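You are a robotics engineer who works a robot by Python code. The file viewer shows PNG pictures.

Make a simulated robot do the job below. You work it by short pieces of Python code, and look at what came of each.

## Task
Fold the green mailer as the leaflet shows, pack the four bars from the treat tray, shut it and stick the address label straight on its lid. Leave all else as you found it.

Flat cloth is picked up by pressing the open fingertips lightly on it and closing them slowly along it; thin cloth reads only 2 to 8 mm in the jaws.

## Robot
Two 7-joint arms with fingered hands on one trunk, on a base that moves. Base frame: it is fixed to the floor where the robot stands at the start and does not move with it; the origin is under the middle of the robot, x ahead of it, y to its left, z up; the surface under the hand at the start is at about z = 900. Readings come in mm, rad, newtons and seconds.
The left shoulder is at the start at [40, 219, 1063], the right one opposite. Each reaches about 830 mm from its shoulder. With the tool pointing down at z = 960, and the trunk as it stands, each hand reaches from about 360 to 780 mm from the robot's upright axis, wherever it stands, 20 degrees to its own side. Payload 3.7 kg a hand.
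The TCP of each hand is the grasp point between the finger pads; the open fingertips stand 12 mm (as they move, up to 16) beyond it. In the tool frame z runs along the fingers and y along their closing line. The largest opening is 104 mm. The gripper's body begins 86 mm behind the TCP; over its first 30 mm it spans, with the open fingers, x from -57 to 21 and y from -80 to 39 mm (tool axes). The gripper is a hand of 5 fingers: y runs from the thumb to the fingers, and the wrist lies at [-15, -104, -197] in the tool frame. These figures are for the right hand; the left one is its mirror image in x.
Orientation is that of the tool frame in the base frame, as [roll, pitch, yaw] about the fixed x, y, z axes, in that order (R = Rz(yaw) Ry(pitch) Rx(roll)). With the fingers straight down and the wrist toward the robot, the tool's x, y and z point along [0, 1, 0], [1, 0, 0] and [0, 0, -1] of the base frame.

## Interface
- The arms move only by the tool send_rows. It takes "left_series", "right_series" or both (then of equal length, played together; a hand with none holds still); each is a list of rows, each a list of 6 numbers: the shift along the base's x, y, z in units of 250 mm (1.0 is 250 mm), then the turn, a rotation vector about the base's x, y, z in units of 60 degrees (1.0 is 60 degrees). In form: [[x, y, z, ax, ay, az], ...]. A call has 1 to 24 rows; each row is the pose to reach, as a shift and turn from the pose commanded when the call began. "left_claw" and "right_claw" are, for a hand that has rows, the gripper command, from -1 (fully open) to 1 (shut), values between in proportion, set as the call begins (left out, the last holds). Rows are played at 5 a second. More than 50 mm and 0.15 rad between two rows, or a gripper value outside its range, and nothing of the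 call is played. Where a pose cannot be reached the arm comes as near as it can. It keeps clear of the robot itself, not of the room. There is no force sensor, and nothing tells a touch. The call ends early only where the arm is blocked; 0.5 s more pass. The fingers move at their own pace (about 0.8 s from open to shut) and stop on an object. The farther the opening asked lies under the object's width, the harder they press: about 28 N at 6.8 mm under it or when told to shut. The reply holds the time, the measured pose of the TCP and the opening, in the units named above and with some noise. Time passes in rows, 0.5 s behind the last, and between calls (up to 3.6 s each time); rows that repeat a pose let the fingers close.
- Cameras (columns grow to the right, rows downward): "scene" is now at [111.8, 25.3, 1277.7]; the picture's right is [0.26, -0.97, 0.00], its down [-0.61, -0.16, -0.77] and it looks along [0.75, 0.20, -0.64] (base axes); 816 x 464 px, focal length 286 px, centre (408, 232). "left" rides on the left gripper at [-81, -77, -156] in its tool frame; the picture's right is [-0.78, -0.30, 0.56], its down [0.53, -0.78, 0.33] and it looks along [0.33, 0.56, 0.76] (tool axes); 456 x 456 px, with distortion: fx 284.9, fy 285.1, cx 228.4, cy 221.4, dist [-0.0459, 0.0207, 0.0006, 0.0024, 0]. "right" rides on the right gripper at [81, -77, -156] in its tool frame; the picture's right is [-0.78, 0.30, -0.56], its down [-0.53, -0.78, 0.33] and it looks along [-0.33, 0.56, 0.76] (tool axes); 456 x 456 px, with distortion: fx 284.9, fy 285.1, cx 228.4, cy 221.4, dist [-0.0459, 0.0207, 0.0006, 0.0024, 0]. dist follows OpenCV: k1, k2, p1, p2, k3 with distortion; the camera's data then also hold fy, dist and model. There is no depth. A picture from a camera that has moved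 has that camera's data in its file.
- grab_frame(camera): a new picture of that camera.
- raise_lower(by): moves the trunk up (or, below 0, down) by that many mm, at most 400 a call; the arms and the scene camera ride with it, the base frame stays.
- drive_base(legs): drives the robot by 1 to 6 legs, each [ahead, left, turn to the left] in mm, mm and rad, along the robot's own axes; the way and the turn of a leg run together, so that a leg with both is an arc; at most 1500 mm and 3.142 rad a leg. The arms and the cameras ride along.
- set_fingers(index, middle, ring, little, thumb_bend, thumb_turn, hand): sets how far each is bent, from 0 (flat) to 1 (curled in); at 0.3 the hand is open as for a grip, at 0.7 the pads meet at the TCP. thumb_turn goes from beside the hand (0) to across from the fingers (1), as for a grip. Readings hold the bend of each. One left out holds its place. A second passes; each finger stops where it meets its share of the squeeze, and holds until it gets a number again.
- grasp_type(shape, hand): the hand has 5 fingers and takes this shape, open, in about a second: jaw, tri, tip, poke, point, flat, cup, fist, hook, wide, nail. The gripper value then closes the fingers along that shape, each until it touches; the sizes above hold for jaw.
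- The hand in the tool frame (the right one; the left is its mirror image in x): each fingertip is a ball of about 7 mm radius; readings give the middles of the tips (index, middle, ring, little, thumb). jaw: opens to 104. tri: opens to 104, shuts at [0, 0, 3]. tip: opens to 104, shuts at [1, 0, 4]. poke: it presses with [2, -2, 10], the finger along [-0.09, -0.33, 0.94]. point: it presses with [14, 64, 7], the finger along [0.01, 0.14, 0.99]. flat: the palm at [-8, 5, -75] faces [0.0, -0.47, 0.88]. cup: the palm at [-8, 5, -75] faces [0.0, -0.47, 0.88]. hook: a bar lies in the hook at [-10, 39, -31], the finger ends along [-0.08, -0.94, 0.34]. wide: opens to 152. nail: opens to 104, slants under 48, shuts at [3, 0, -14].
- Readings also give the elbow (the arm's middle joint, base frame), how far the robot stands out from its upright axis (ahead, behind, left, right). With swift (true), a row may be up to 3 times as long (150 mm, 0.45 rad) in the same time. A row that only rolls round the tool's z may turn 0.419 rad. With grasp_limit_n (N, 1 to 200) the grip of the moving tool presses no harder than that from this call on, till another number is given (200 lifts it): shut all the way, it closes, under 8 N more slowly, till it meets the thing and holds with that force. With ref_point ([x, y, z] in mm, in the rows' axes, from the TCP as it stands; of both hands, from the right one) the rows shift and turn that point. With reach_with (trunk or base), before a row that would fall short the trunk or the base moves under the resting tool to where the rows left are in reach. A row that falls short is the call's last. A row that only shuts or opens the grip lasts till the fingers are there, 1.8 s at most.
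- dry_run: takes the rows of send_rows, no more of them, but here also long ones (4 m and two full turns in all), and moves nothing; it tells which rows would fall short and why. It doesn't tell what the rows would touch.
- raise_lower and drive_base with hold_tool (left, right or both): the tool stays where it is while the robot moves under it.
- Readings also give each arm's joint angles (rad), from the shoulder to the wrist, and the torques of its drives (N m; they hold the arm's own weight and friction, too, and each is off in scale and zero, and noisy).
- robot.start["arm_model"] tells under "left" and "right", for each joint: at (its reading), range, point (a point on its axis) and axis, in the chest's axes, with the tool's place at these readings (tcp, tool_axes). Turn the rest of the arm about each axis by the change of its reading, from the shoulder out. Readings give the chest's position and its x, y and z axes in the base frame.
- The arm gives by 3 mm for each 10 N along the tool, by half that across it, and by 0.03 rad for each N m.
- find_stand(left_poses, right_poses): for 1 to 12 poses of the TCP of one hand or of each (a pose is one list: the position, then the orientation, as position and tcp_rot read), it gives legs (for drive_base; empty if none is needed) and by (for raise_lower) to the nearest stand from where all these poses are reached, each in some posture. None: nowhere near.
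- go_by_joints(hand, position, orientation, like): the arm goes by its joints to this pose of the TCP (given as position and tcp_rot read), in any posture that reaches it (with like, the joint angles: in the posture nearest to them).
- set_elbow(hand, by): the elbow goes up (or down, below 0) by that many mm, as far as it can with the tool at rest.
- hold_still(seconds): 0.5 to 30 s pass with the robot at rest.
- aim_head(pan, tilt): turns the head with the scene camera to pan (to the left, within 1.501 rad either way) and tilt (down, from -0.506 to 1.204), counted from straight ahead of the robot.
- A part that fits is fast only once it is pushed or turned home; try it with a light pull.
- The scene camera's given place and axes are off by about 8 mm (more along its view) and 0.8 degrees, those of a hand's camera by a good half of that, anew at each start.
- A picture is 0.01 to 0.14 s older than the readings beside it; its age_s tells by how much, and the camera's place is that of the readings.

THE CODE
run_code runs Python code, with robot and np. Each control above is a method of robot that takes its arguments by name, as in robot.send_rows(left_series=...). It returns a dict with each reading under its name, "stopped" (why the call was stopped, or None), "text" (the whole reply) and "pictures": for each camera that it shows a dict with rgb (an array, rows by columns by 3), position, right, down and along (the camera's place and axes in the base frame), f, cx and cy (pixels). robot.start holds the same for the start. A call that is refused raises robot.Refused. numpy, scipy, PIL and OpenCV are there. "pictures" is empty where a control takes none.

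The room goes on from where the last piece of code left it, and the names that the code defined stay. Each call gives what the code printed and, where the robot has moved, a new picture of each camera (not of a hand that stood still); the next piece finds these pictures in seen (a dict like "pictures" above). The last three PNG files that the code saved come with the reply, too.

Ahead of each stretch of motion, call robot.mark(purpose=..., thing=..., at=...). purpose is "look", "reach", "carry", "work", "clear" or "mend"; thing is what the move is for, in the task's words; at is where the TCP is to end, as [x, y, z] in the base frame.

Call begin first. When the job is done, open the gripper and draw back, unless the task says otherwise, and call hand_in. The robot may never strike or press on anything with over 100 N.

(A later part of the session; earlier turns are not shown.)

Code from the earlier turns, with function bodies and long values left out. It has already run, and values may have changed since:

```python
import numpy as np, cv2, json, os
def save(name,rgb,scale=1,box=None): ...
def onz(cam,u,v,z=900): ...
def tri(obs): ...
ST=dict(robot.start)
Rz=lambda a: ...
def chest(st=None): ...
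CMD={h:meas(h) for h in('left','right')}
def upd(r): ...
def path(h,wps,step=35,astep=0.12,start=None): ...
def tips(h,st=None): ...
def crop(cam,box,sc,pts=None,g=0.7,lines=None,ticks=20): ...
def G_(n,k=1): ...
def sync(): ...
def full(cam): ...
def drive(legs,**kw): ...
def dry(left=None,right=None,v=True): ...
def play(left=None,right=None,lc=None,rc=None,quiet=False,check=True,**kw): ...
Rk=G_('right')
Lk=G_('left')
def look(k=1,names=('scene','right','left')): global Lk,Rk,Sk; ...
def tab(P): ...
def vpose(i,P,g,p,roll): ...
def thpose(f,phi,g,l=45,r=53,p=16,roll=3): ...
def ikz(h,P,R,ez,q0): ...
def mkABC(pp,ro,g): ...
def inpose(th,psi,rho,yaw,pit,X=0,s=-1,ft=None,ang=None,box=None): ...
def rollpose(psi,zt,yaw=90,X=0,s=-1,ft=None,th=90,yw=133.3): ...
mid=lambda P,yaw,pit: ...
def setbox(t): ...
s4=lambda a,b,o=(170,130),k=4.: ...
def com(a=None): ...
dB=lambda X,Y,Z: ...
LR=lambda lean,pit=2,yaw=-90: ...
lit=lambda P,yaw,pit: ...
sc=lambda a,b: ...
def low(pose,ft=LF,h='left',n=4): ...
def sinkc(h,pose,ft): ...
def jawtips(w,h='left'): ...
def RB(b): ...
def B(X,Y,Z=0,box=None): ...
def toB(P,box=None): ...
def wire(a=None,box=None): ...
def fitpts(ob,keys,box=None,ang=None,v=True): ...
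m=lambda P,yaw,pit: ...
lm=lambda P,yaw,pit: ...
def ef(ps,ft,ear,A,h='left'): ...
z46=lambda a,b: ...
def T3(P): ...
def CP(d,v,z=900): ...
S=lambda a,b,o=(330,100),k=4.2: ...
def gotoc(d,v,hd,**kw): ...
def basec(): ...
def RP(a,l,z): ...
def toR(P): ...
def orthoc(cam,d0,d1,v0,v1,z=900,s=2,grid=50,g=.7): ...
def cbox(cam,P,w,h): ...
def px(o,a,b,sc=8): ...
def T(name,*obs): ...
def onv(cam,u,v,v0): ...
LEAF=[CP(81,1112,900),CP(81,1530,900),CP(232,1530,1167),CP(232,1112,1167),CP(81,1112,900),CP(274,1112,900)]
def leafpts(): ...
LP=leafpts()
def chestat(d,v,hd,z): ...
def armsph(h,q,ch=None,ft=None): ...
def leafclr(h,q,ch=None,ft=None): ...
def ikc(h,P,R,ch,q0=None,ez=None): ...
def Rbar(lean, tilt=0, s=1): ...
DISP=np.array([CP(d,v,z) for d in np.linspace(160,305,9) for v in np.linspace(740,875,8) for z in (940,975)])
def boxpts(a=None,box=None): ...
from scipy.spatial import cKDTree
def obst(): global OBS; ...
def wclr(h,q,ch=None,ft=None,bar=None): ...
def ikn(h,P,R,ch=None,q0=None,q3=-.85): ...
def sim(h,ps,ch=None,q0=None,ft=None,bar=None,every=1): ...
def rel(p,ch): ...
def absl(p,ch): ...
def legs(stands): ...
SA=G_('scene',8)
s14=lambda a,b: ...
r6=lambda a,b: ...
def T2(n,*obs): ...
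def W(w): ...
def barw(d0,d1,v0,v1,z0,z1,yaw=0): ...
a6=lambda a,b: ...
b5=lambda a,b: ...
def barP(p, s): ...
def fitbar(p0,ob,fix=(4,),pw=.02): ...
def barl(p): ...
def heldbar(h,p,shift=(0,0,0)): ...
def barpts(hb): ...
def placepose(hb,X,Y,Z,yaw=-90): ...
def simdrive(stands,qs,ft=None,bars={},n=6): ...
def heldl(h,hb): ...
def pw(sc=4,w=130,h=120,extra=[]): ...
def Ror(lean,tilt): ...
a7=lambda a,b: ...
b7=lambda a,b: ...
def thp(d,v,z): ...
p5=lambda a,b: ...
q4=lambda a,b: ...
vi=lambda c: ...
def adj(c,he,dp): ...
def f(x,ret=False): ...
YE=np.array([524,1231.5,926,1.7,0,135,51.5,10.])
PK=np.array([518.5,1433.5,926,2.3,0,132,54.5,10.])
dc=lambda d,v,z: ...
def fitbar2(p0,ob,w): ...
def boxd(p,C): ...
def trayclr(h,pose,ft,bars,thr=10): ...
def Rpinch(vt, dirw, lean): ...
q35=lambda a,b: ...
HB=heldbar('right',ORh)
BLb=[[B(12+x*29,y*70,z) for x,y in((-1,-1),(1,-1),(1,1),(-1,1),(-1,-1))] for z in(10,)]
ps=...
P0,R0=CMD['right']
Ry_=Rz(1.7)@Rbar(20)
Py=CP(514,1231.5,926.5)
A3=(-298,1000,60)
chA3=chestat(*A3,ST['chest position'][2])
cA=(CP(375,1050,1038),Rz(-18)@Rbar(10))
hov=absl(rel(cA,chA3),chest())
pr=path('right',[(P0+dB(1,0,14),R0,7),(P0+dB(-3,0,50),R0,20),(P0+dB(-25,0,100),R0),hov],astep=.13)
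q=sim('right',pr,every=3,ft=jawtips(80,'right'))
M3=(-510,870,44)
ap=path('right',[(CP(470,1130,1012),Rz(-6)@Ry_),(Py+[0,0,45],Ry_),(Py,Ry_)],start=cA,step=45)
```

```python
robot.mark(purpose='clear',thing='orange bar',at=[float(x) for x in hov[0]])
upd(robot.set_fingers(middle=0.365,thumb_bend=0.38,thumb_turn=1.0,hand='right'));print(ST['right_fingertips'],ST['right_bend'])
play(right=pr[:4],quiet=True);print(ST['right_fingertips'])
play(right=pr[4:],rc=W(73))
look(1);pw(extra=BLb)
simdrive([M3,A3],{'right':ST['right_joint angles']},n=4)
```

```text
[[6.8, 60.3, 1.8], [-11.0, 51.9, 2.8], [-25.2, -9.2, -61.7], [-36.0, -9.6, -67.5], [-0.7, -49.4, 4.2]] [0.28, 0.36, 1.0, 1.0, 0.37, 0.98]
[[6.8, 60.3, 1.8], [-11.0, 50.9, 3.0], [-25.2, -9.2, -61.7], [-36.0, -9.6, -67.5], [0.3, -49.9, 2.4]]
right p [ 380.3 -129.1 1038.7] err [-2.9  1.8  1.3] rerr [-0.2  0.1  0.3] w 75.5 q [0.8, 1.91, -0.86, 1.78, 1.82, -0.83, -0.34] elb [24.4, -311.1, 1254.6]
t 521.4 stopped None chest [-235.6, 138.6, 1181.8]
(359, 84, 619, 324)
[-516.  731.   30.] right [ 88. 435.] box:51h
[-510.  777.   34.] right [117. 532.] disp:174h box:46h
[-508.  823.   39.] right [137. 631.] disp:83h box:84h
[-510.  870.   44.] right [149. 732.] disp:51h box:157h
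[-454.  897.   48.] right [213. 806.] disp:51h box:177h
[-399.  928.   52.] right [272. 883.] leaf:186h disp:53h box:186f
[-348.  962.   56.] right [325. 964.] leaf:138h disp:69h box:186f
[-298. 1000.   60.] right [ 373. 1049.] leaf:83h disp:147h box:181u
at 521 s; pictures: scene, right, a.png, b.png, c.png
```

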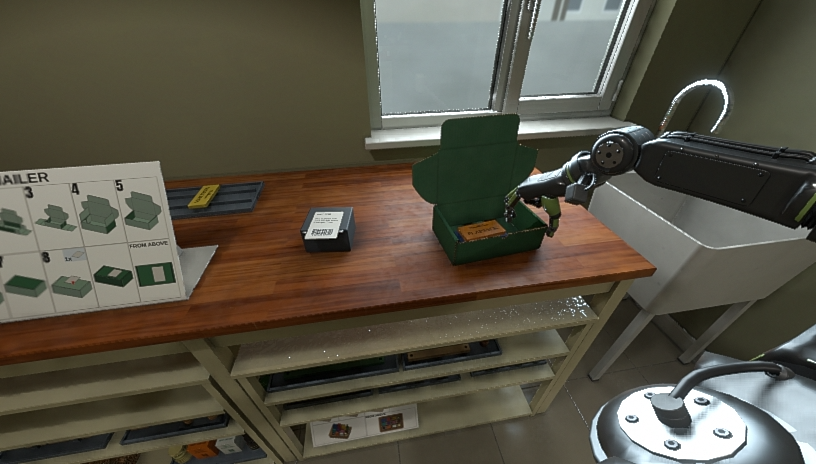

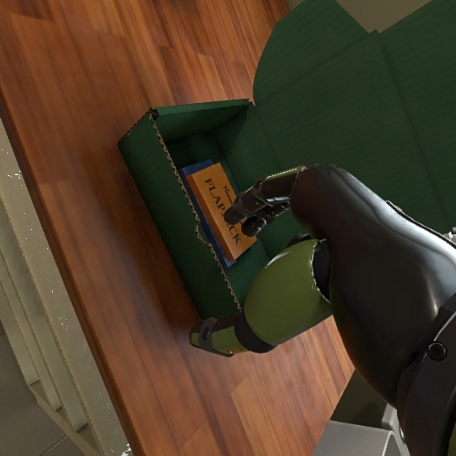

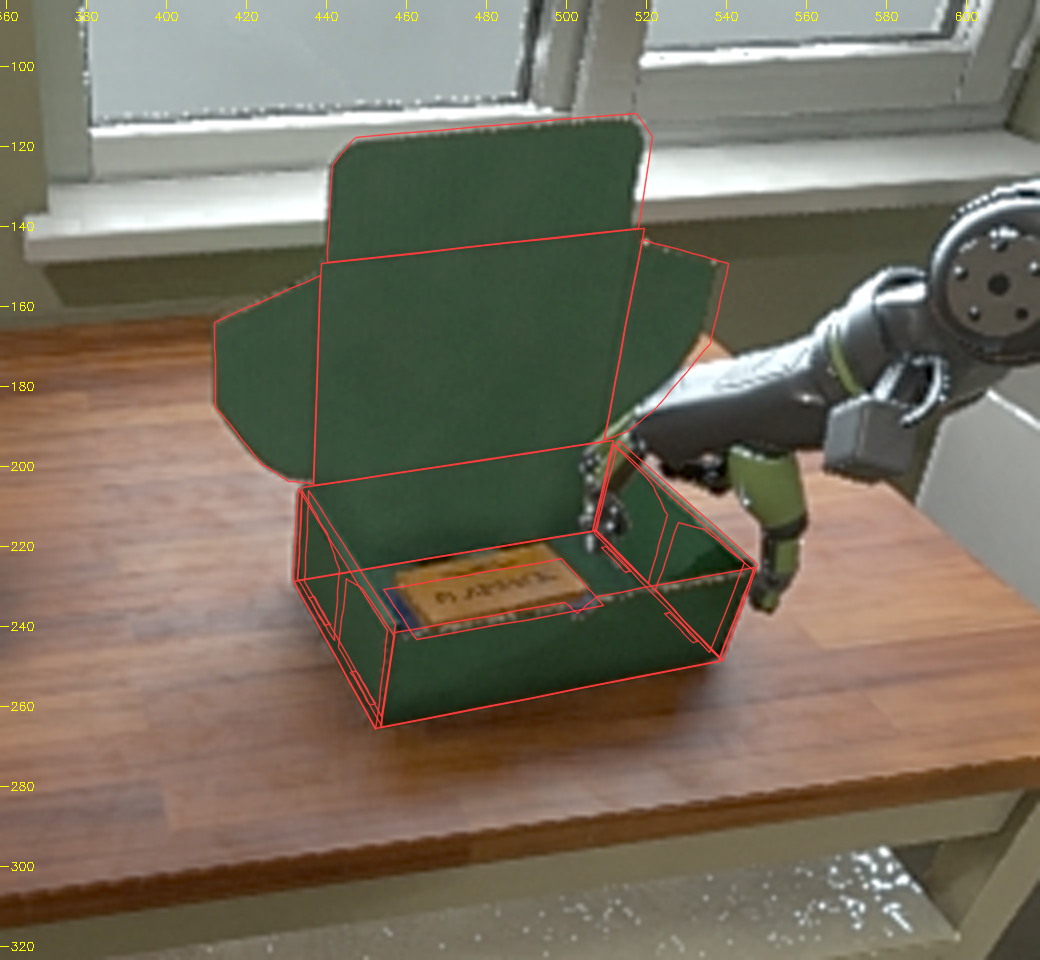

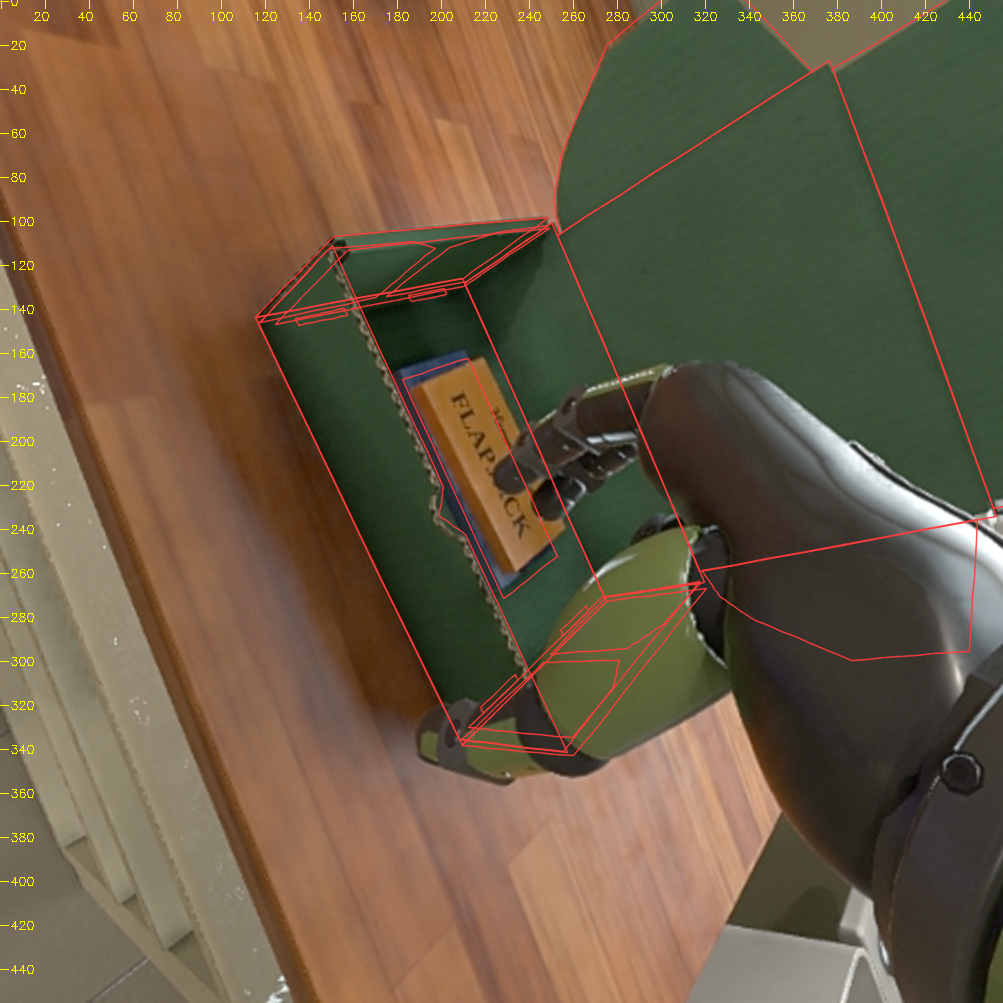

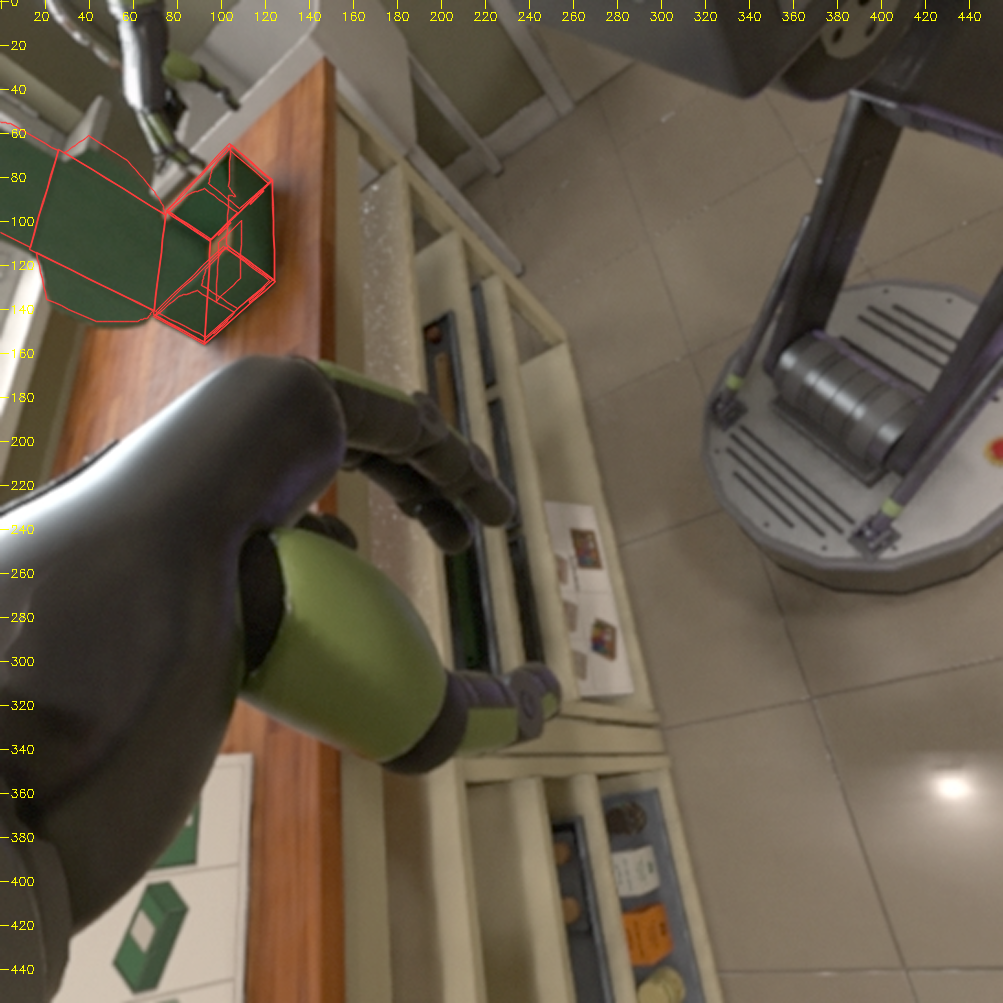

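```python
robot.mark(purpose='reach',thing='yellow bar',at=[float(x) for x in Py])
drive(legs([M3,A3]));print(basec())
ap=path('right',[(CP(472,1125,1012),Rz(-6)@Ry_),(Py+[0,0,42],Ry_)],step=38)
sim('right',ap+[(Py,Ry_)],every=2)
play(right=ap);print(wclr('right',ST['right_joint angles']));print([np.r_[tab(t),t[2]].round(1) for t in tips('right')])
look(3,('right',));save('b.png',crop(Rk,full(Rk),2.2,lines=barl(YE)+barl(PK)))
```

```text
base [-44.0, 485.7, 1.166] None
[-292.9 1008.9   59.6]
[ 404. 1071.] 1032.0 e0 m0.77(2) sw437 elb [172. 744.] 1230.0 {'leaf': (72, 'hand'), 'disp': (175, 'hand'), 'box': (171, 'up')}
[ 449. 1107.] 1019.0 e0 m1.00(2) sw480 elb [202. 786.] 1185.0 {'leaf': (77, 'hand'), 'disp': (152, 'up'), 'box': (179, 'up')}
[ 482. 1152.] 1001.0 e0 m0.99(6) sw520 elb [222. 841.] 1152.0 {'leaf': (94, 'hand'), 'disp': (122, 'up'), 'box': (220, 'up')}
[ 504. 1205.] 979.0 e0 m0.93(4) sw559 elb [231. 909.] 1132.0 {'leaf': (105, 'fore'), 'disp': (105, 'up'), 'box': (285, 'up')}
[ 514. 1232.] 926.0 e0 m0.70(4) sw584 elb [227. 952.] 1113.0 {'leaf': (88, 'fore'), 'disp': (103, 'up'), 'box': (327, 'up')}
right p [728.  809.8 969.5] err [-0.6  2.1  1. ] rerr [ 0.2 -0.   0.1] w 75.6 q [1.14, 0.97, -0.68, 0.77, 1.38, -1.11, -1.09] elb [478.0, 496.8, 1118.6]
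t 527.1 stopped None chest [-42.9, 484.6, 1183.4]
{'leaf': (81, 'fore'), 'disp': (109, 'up'), 'box': (330, 'up')}
[array([ 504.9, 1275.9,  963.3]), array([ 521.6, 1278.3,  969.1]), array([ 518.5, 1226.7, 1030. ]), array([ 526.8, 1225.8, 1040.7]), array([ 516.2, 1189.4,  966.7])]
at 527 s; pictures: scene, right, left, b.png
```

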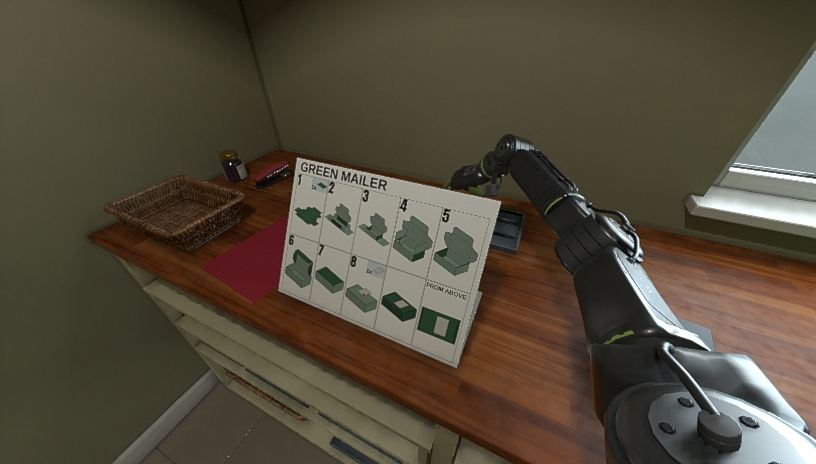

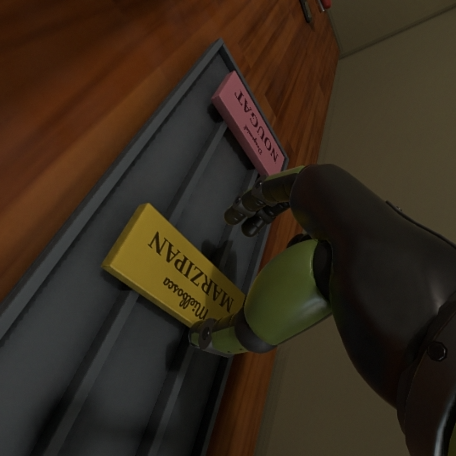

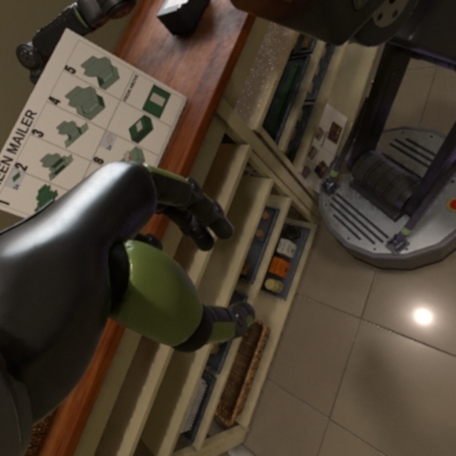

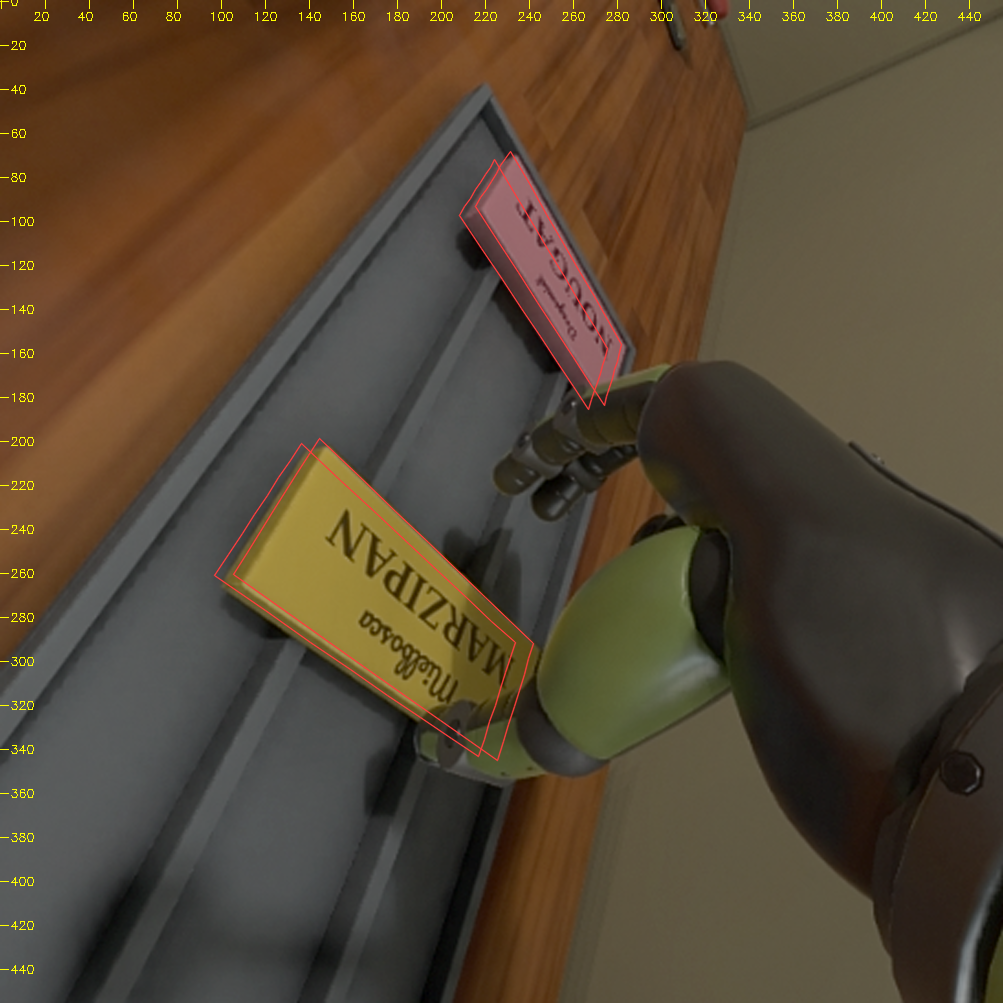

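```python
Py=CP(515,1230.5,926.3)
play(right=path('right',[(Py+[0,0,16],Ry_,16),(Py,Ry_,8)]),quiet=True)
play(right=[(Py,Ry_)]*5,rc=1,grasp_limit_n=13)
print(ST['right_bend'],ST['right_fingertips']);print([np.r_[tab(t),t[2]].round(1) for t in tips('right')])
look(2,('right',));save('a.png',crop(Rk,full(Rk),2.2,lines=barl(YE)))
```

```text
right p [728.9 808.  925.3] err [-0.8  1.2 -1. ] rerr [ 0.2 -0.   0.1] w 44.7 q [1.05, 0.95, -0.65, 0.74, 1.4, -1.03, -1.14] elb [476.3, 492.6, 1098.7]
t 530.8 stopped None chest [-42.1, 484.0, 1183.8]
[0.55, 0.55, 1.0, 1.0, 0.52, 1.0] [[8.6, 26.1, 4.2], [-7.2, 27.4, 3.9], [-24.5, -7.4, -62.4], [-36.6, -8.6, -67.2], [0.1, -35.4, 3.5]]
[array([ 506.9, 1257.6,  918.5]), array([ 521.6, 1259.4,  924.2]), array([ 516.2, 1224.2,  992.3]), array([ 526. , 1223.3, 1000.9]), array([ 516.6, 1196.4,  921.9])]
at 531 s; pictures: scene, right, a.png
```

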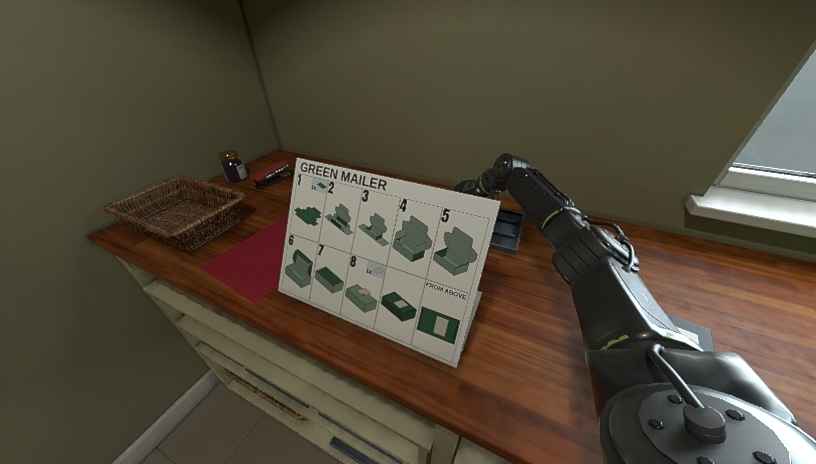

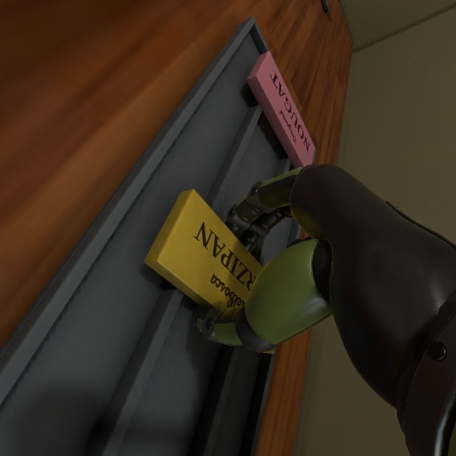

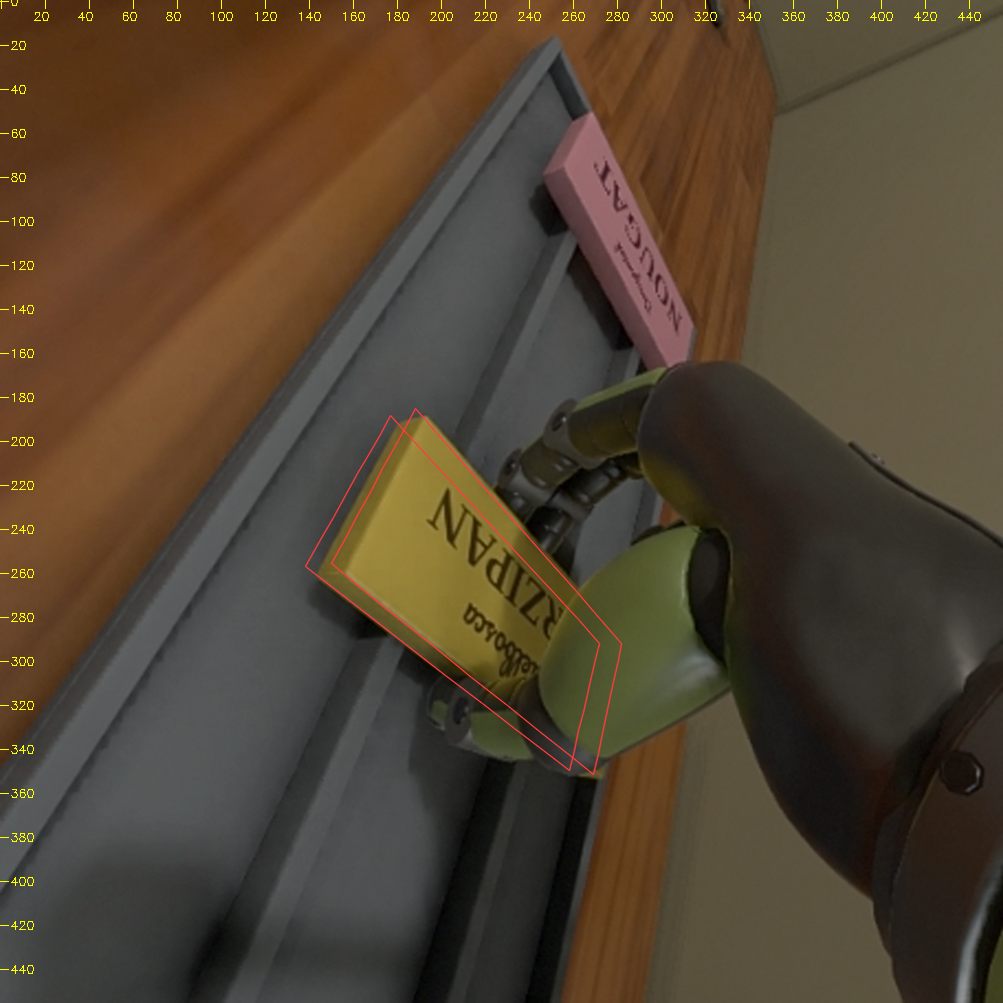

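```python
YE2=YE.copy();YE2[2]=927.5;HBy=heldbar('right',YE2,(1,-3.5,0));bpy=barpts(HBy)
Sl=seen['scene'];Sl=G_('scene',2)
save('a.png',crop(Sl,(80,130,340,330),4.5,ticks=20))
for nm,uv,z in(('basket foot',(131,257),900),('basket foot2',(190,222),900),('jar',(186,188),900),('stapler',(208,193),900),('mat',(147,273),900),('mat2',(200,304),900),('counter corner',(23,251),900),('back corner',(238,154),900)):print(nm,tab(onz(SA,*uv,z)).round())
print(tri([(SA,39,220),(Sl,105,209)])[0].round(),tri([(SA,193,198),(Sl,245,192)])[0].round())
for z in(970,990,1010):print(z,[tab(onz(SA,*uv,z)).round() for uv in((39,220),(125,244),(193,198),(127,183))])
```

```text
basket foot [  74. 1869.]
basket foot2 [ 245. 1870.]
jar [ 398. 2087.]
stapler [ 398. 1977.]
mat [  49. 1768.]
mat2 [  26. 1557.]
counter corner [ -14. 2176.]
back corner [ 714. 2165.]
[ 145. 1559. 1006.] [ 405. 1362.  988.]
970 [array([  49., 2145.]), array([  64., 1811.]), array([ 279., 1855.]), array([ 274., 2152.])]
990 [array([  38., 2092.]), array([  52., 1773.]), array([ 258., 1815.]), array([ 252., 2099.])]
1010 [array([  27., 2038.]), array([  41., 1735.]), array([ 237., 1775.]), array([ 231., 2045.])]
at 531 s; pictures: a.png
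```

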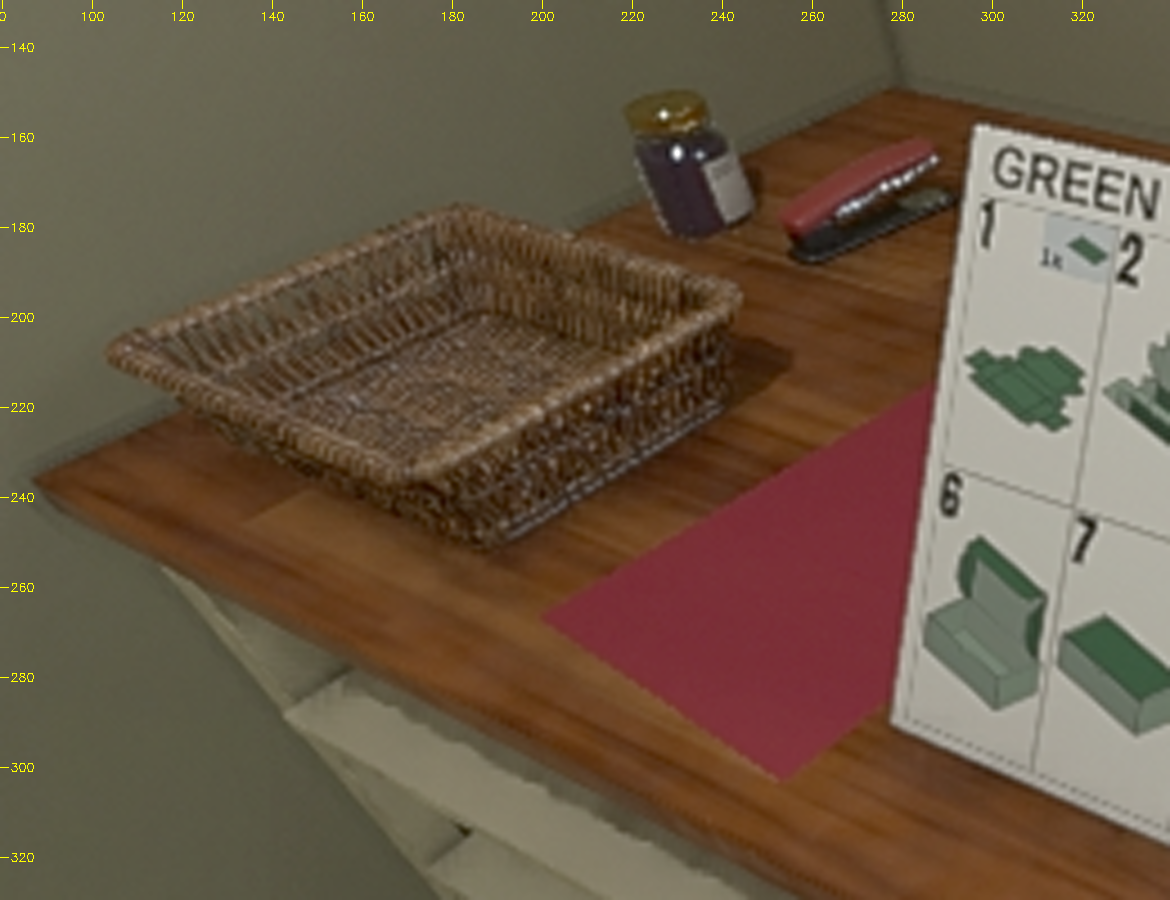

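```python
BASK=np.array([CP(d,v,z) for d in np.linspace(40,285,10) for v in np.linspace(1810,2150,12) for z in (940,980)]+[CP(400,2080,z) for z in(950,1025)]+[CP(d,1975,975) for d in(400,480,560)])
WALL=np.array([CP(d,2160,z) for d in np.linspace(-1000,600,33) for z in np.linspace(900,1500,13)])
def obst():
    global OBS
    OBS={'leaf':cKDTree(LP),'disp':cKDTree(DISP),'box':cKDTree(boxpts()),'bask':cKDTree(BASK),'wall':cKDTree(WALL)}
obst()
B_=(-298,1635,-60);zc=ST['chest position'][2];chB=chestat(*B_,zc)
Rk_=Rz(2.3)@Rbar(20,0,-1);Pk=CP(512,1434.5,926.3)
cB=(CP(385,1600,1040),Rz(18)@Rbar(10,0,-1));lcar=absl(rel(cB,chB),chest())
pl=path('left',[lcar],step=40)
print('left');ql=sim('left',pl,every=3)
P0,R0=CMD['right'];cA=(CP(350,1020,1045),Rz(-30)@R0)
pr=path('right',[(P0+[0,0,12],R0,6),(P0+[0,0,45],R0,20),(CP(470,1125,1015),Rz(-8)@R0),cA],step=35,astep=.1)
print('right');qr=sim('right',pr,every=3,bar=bpy);print(dry(pl,pr))
route=[(-540,930,42),(-600,1300,0),(-530,1660,-47),B_]
simdrive(route,{'right':qr,'left':ql},bars={'right':bpy},n=4)
ap=path('left',[(CP(472,1530,1012),Rz(6)@Rk_),(Pk+[0,0,42],Rk_),(Pk,Rk_)],start=cB,step=45)
sim('left',ap,chB,ql);
```

```text
left
[-420. 1471.] 1137.0 e0 m0.17(6) sw421 elb [-683. 1377.] 1184.0 {'leaf': (497, 'hand'), 'disp': (644, 'up'), 'box': (812, 'up'), 'bask': (538, 'hand'), 'wall': (571, 'fore')}
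[-461. 1505.] 1114.0 e0 m0.35(6) sw421 elb [-720. 1333.] 1192.0 {'leaf': (526, 'hand'), 'disp': (644, 'up'), 'box': (812, 'up'), 'bask': (539, 'hand'), 'wall': (574, 'fore')}
[-502. 1539.] 1092.0 e0 m0.59(6) sw421 elb [-743. 1292.] 1209.0 {'leaf': (545, 'up'), 'disp': (644, 'up'), 'box': (812, 'up'), 'bask': (556, 'hand'), 'wall': (570, 'hand')}
[-543. 1573.] 1069.0 e0 m0.72(2) sw422 elb [-753. 1263.] 1234.0 {'leaf': (545, 'up'), 'disp': (644, 'up'), 'box': (812, 'up'), 'bask': (575, 'hand'), 'wall': (526, 'hand')}
[-584. 1607.] 1047.0 e0 m0.64(2) sw425 elb [-751. 1251.] 1260.0 {'leaf': (545, 'up'), 'disp': (644, 'up'), 'box': (812, 'up'), 'bask': (605, 'hand'), 'wall': (487, 'hand')}
[-598. 1618.] 1040.0 e0 m0.62(2) sw427 elb [-748. 1252.] 1271.0 {'leaf': (545, 'up'), 'disp': (644, 'up'), 'box': (812, 'up'), 'bask': (618, 'hand'), 'wall': (475, 'hand')}
right
[ 515. 1230.] 932.0 e0 m0.70(4) sw583 elb [228. 952.] 1115.0 {'leaf': (88, 'fore'), 'disp': (104, 'up'), 'box': (326, 'up'), 'bask': (560, 'hand'), 'wall': (863, 'hand')}
[ 515. 1230.] 971.0 e0 m0.73(4) sw581 elb [231. 950.] 1131.0 {'leaf': (83, 'fore'), 'disp': (117, 'up'), 'box': (325, 'up'), 'bask': (561, 'hand'), 'wall': (863, 'hand')}
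[ 481. 1151.] 1004.0 e0 m1.00(6) sw517 elb [222. 839.] 1154.0 {'leaf': (89, 'hand'), 'disp': (124, 'up'), 'box': (219, 'up'), 'bask': (627, 'hand'), 'wall': (942, 'hand')}
[ 422. 1083.] 1027.0 e0 m0.81(4) sw431 elb [180. 752.] 1217.0 {'leaf': (56, 'hand'), 'disp': (180, 'up'), 'box': (168, 'up'), 'bask': (683, 'hand'), 'wall': (1012, 'hand')}
[ 350. 1020.] 1045.0 e0 m0.42(4) sw340 elb [111. 705.] 1301.0 {'leaf': (82, 'hand'), 'disp': (117, 'hand'), 'box': (219, 'up'), 'bask': (742, 'hand'), 'wall': (1080, 'hand')}
every row is in reach
True
[-352.  982.   55.] right [288. 946.] leaf:125h disp:68h box:241f | left [-612. 1615.] 
[-413.  960.   51.] right [222. 875.] leaf:178h disp:60h box:232h | left [-623. 1611.] 
[-476.  943.   46.] right [152. 809.] leaf:247h disp:57h box:171h | left [-635. 1608.] 
[-540.  930.   42.] right [ 75. 749.] disp:72h box:166h | left [-648. 1605.] 
[-580. 1018.   32.] right [ -8. 728.] disp:139h box:177h | left [-563. 1702.] 
[-604. 1110.   21.] right [-94. 720.] disp:223h box:213h | left [-462. 1779.] 
[-610. 1203.   10.] right [-180.  727.]  | left [-349. 1836.] 
[-600. 1300.    0.] right [-264.  754.]  | left [-228. 1874.] bask:224h wall:238f
[-610. 1395.  -12.] right [-392.  792.]  | left [-129. 1882.] bask:140h wall:200u
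[-602. 1487.  -24.] right [-512.  852.]  | left [ -32. 1865.] bask:65h wall:136u
[-575. 1575.  -35.] right [-616.  935.]  | left [  60. 1830.] bask:47h wall:96u
[-530. 1660.  -47.] right [-700. 1041.]  | left [ 143. 1780.] leaf:195h bask:49h wall:79u
[-471. 1659.  -50.] right [-677. 1051.]  | left [ 208. 1740.] leaf:158h bask:64h wall:101u
[-413. 1654.  -54.] right [-653. 1059.]  | left [ 269. 1697.] leaf:127h bask:94h wall:127u
[-355. 1646.  -57.] right [-628. 1065.]  | left [ 328. 1650.] leaf:120h bask:139h wall:159u
[-298. 1635.  -60.] right [-603. 1071.]  | left [ 385. 1600.] leaf:92h bask:179u wall:194u
[ 414. 1577.] 1031.0 e0 m0.77(2) sw451 elb [ 166. 1893.] 1234.0 {'leaf': (79, 'hand'), 'disp': (656, 'hand'), 'box': (960, 'hand'), 'bask': (166, 'up'), 'wall': (213, 'up')}
[ 443. 1553.] 1021.0 e0 m0.92(2) sw475 elb [ 186. 1867.] 1201.0 {'leaf': (78, 'hand'), 'disp': (636, 'hand'), 'box': (941, 'hand'), 'bask': (153, 'up'), 'wall': (238, 'up')}
[ 472. 1530.] 1012.0 e0 m1.06(6) sw501 elb [ 202. 1837.] 1175.0 {'leaf': (87, 'hand'), 'disp': (618, 'hand'), 'box': (923, 'hand'), 'bask': (140, 'up'), 'wall': (269, 'up')}
[ 485. 1498.] 997.0 e0 m1.02(6) sw523 elb [ 213. 1801.] 1155.0 {'leaf': (93, 'hand'), 'disp': (589, 'hand'), 'box': (895, 'hand'), 'bask': (120, 'up'), 'wall': (304, 'up')}
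[ 499. 1466.] 983.0 e0 m1.00(6) sw547 elb [ 221. 1761.] 1140.0 {'leaf': (108, 'hand'), 'disp': (561, 'hand'), 'box': (868, 'hand'), 'bask': (112, 'up'), 'wall': (344, 'up')}
[ 512. 1434.] 968.0 e0 m0.82(4) sw572 elb [ 223. 1715.] 1131.0 {'leaf': (95, 'fore'), 'disp': (535, 'hand'), 'box': (842, 'hand'), 'bask': (122, 'up'), 'wall': (385, 'up')}
[ 512. 1434.] 926.0 e0 m0.79(4) sw575 elb [ 220. 1714.] 1115.0 {'leaf': (100, 'fore'), 'disp': (534, 'hand'), 'box': (845, 'hand'), 'bask': (111, 'up'), 'wall': (385, 'up')}
at 531 s; pictures: scene
```

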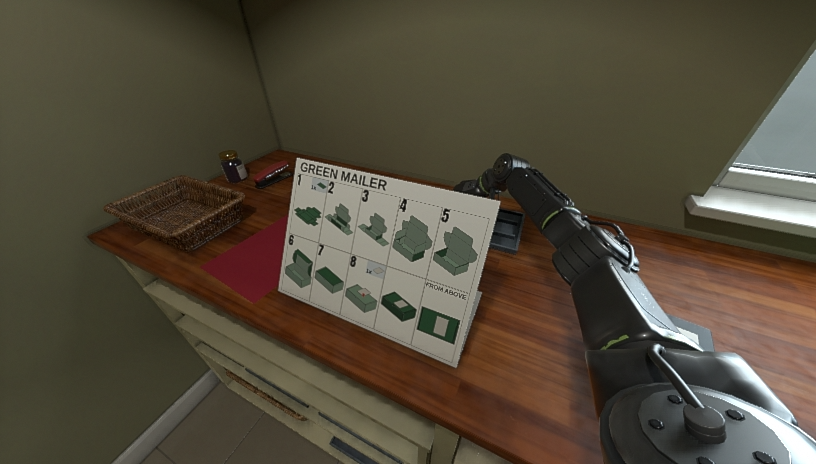

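```python
robot.mark(purpose='carry',thing='yellow bar',at=[float(x) for x in cA[0]])
cA=(CP(360,1015,1045),Rz(-26)@R0)
pr=path('right',[(P0+[0,0,12],R0,6),(P0+[0,0,45],R0,20),(CP(478,1120,1015),Rz(-6)@R0),cA],step=35,astep=.1)
play(left=pl,right=pr,lc=W(75));print(ST['right_fingertips'])
look(2,('right',));save('b.png',crop(Rk,full(Rk),2.2,lines=heldl('right',HBy)))
robot.mark(purpose='look',thing='floor on the way to the pink bar',at=[float(x) for x in cA[0]])
upd(robot.aim_head(pan=0.9,tilt=0.65));sync()
Sk=G_('scene',1);gl=[[CP(d,600,0),CP(d,2160,0)] for d in(-300,-600,-900,-1200)]
save('a.png',crop(Sk,(0,0,816,464),1.6,lines=gl,ticks=40))
```

```text
left p [-426.5 1053.3 1037.1] err [-3.3  1.6 -2.4] rerr [ 0.2  0.  -0.1] w 76.6 q [1.13, 1.86, -1.1, 1.72, 1.76, -0.94, -0.4] elb [-538.7, 670.6, 1223.3]
right p [ 600.2  574.5 1045.5] err [-2.7  0.9  0.5] rerr [-0.1  0.1  0.2] w 44.6 q [0.77, 2.12, -0.94, 2.04, 1.52, -0.66, -0.01] elb [391.5, 233.2, 1302.8]
t 535.1 stopped None chest [-43.0, 484.7, 1185.7]
[[8.6, 26.1, 4.2], [-7.2, 27.4, 3.9], [-24.8, -4.6, -65.0], [-36.8, -6.1, -70.9], [0.1, -35.4, 3.5]]
at 537 s; pictures: scene, right, left, b.png, a.png
```

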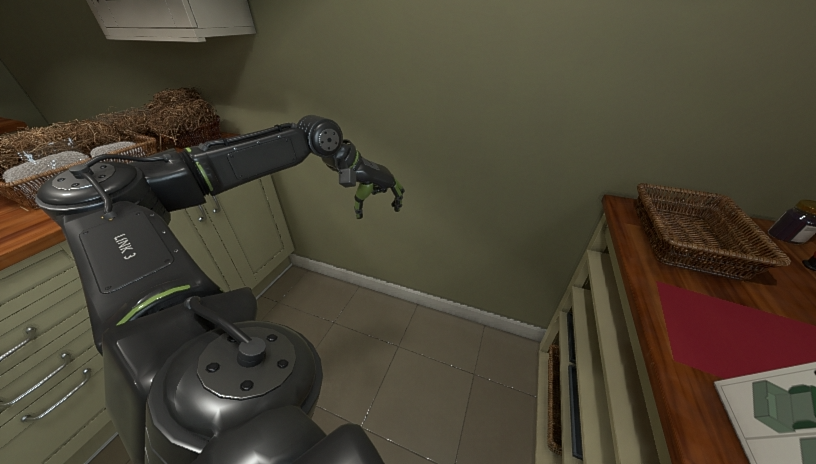

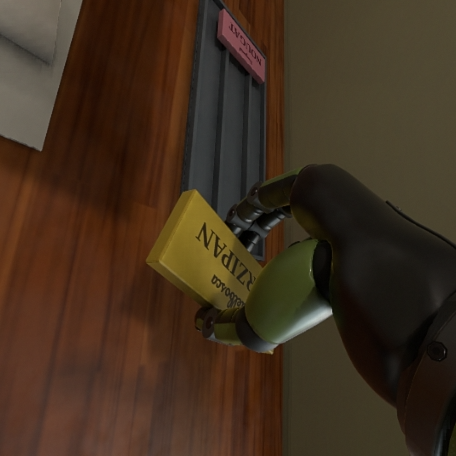

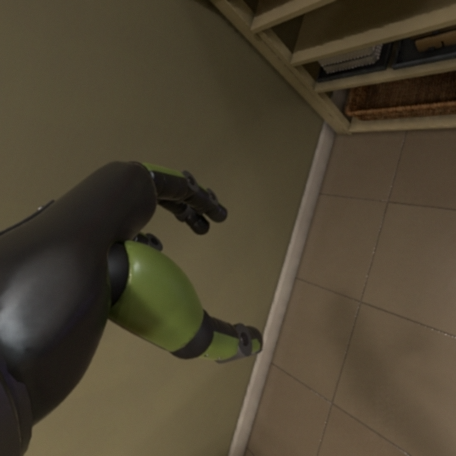

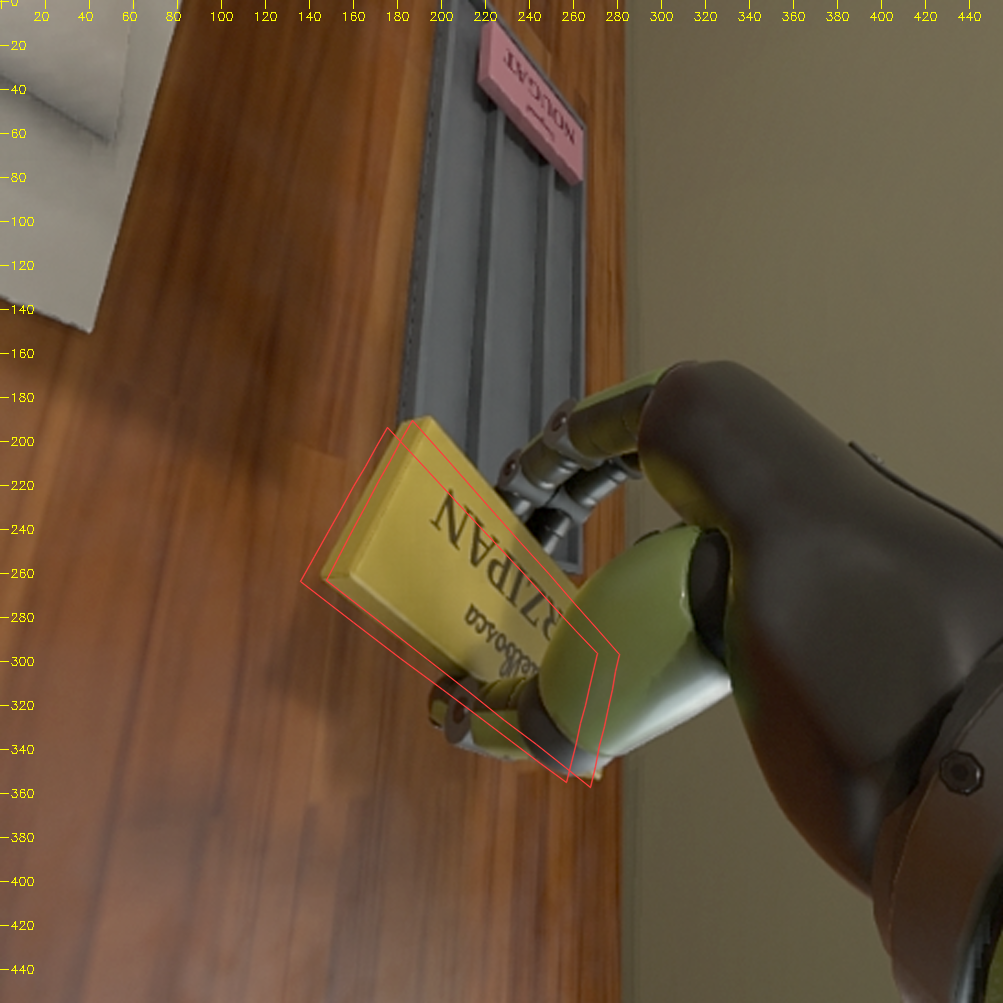

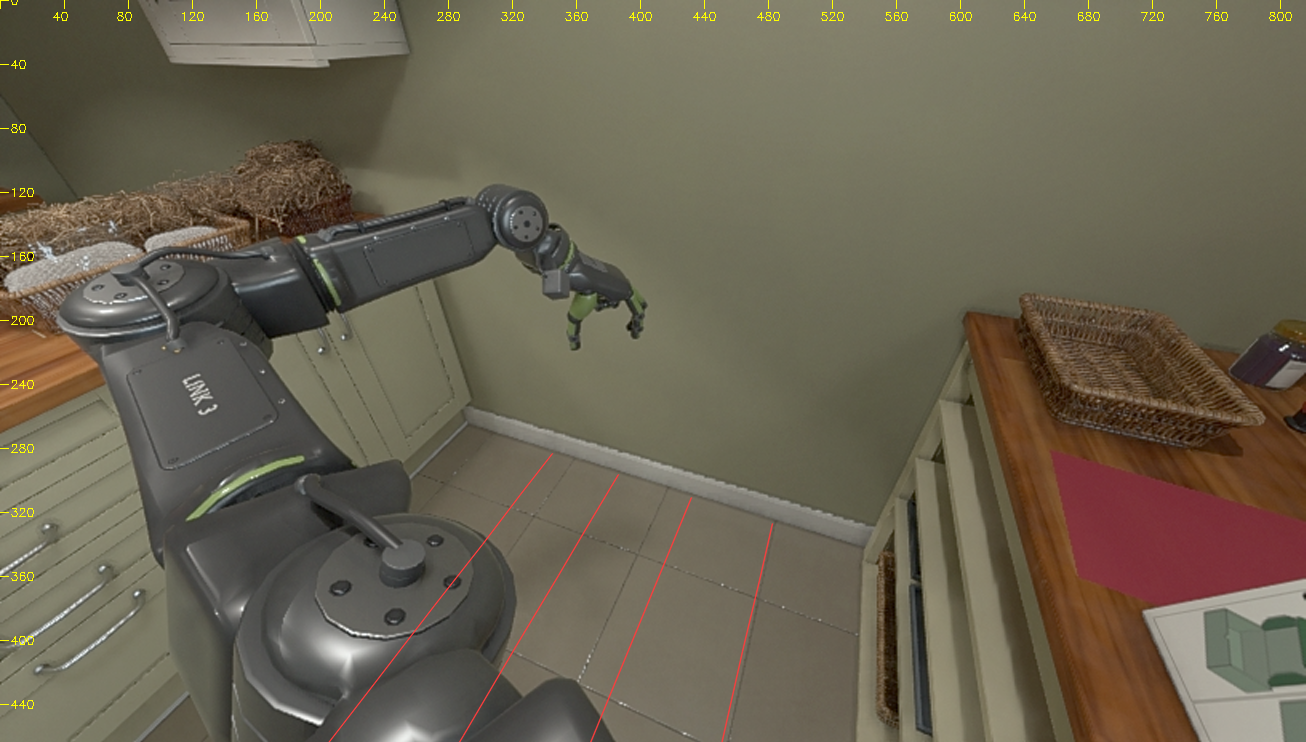

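```python
route=[(-520,935,42),(-540,1290,-2),(-500,1630,-48),B_]
simdrive(route,{'right':ST['right_joint angles'],'left':ST['left_joint angles']},bars={'right':bpy},n=3)
robot.mark(purpose='reach',thing='pink bar',at=[float(x) for x in Pk])
drive(legs(route[:3]));print(basec())
simdrive([B_],{'left':ST['left_joint angles']},n=4)
drive(legs([B_]));print(basec(),ST['right_fingertips'])
look(2);save('a.png',crop(Sk,(0,0,816,464),1.6,lines=[LEAF]+barl(PK),ticks=40));save('c.png',crop(Lk,full(Lk),2.2,lines=[LEAF]+barl(PK)))
```

```text
[-366.  977.   54.] right [282. 919.] leaf:147h disp:61h box:238f | left [-610. 1617.] 
[-442.  952.   48.] right [197. 828.] leaf:225h disp:57h box:185h | left [-619. 1614.] 
[-520.  935.   42.] right [103. 747.] disp:66h box:144h | left [-629. 1611.] 
[-557. 1052.   27.] right [ -2. 712.] disp:143h box:161h | left [-491. 1734.] 
[-564. 1170.   13.] right [-113.  701.] disp:239h box:213h | left [-327. 1813.] 
[-540. 1290.   -2.] right [-223.  722.]  | left [-148. 1852.] bask:146h
[-557. 1407.  -17.] right [-401.  775.]  | left [ -30. 1845.] bask:57h wall:190u
[-544. 1520.  -33.] right [-561.  870.]  | left [  80. 1804.] leaf:228h bask:50h wall:131u
[-500. 1630.  -48.] right [-688. 1007.]  | left [ 176. 1739.] leaf:149h bask:57h wall:108u
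[-433. 1636.  -52.] right [-664. 1028.]  | left [ 250. 1697.] leaf:121h bask:83h wall:128u
[-365. 1638.  -56.] right [-639. 1048.]  | left [ 320. 1651.] leaf:115h bask:122h wall:154u
[-298. 1635.  -60.] right [-612. 1065.]  | left [ 386. 1600.] leaf:93h bask:165u wall:187u
base [-343.3, 1068.8, -0.678] None
[-516.7 1624.9  -46. ]
[-462. 1632.  -50.] left [ 217. 1723.] leaf:141h bask:65h wall:115u
[-408. 1637.  -53.] left [ 276. 1686.] leaf:120h bask:91h wall:134u
[-353. 1637.  -56.] left [ 332. 1645.] leaf:120h bask:130h wall:159u
[-298. 1635.  -60.] left [ 386. 1600.] leaf:92h bask:163u wall:187u
base [-131.3, 1108.1, -0.933] None
[-301.5 1637.3  -60.7] [[9.5, 26.8, 3.9], [-9.4, 27.4, 4.8], [-24.7, -5.1, -65.3], [-36.8, -6.1, -70.9], [0.1, -35.4, 3.5]]
at 546 s; pictures: scene, right, left, a.png, c.png
```

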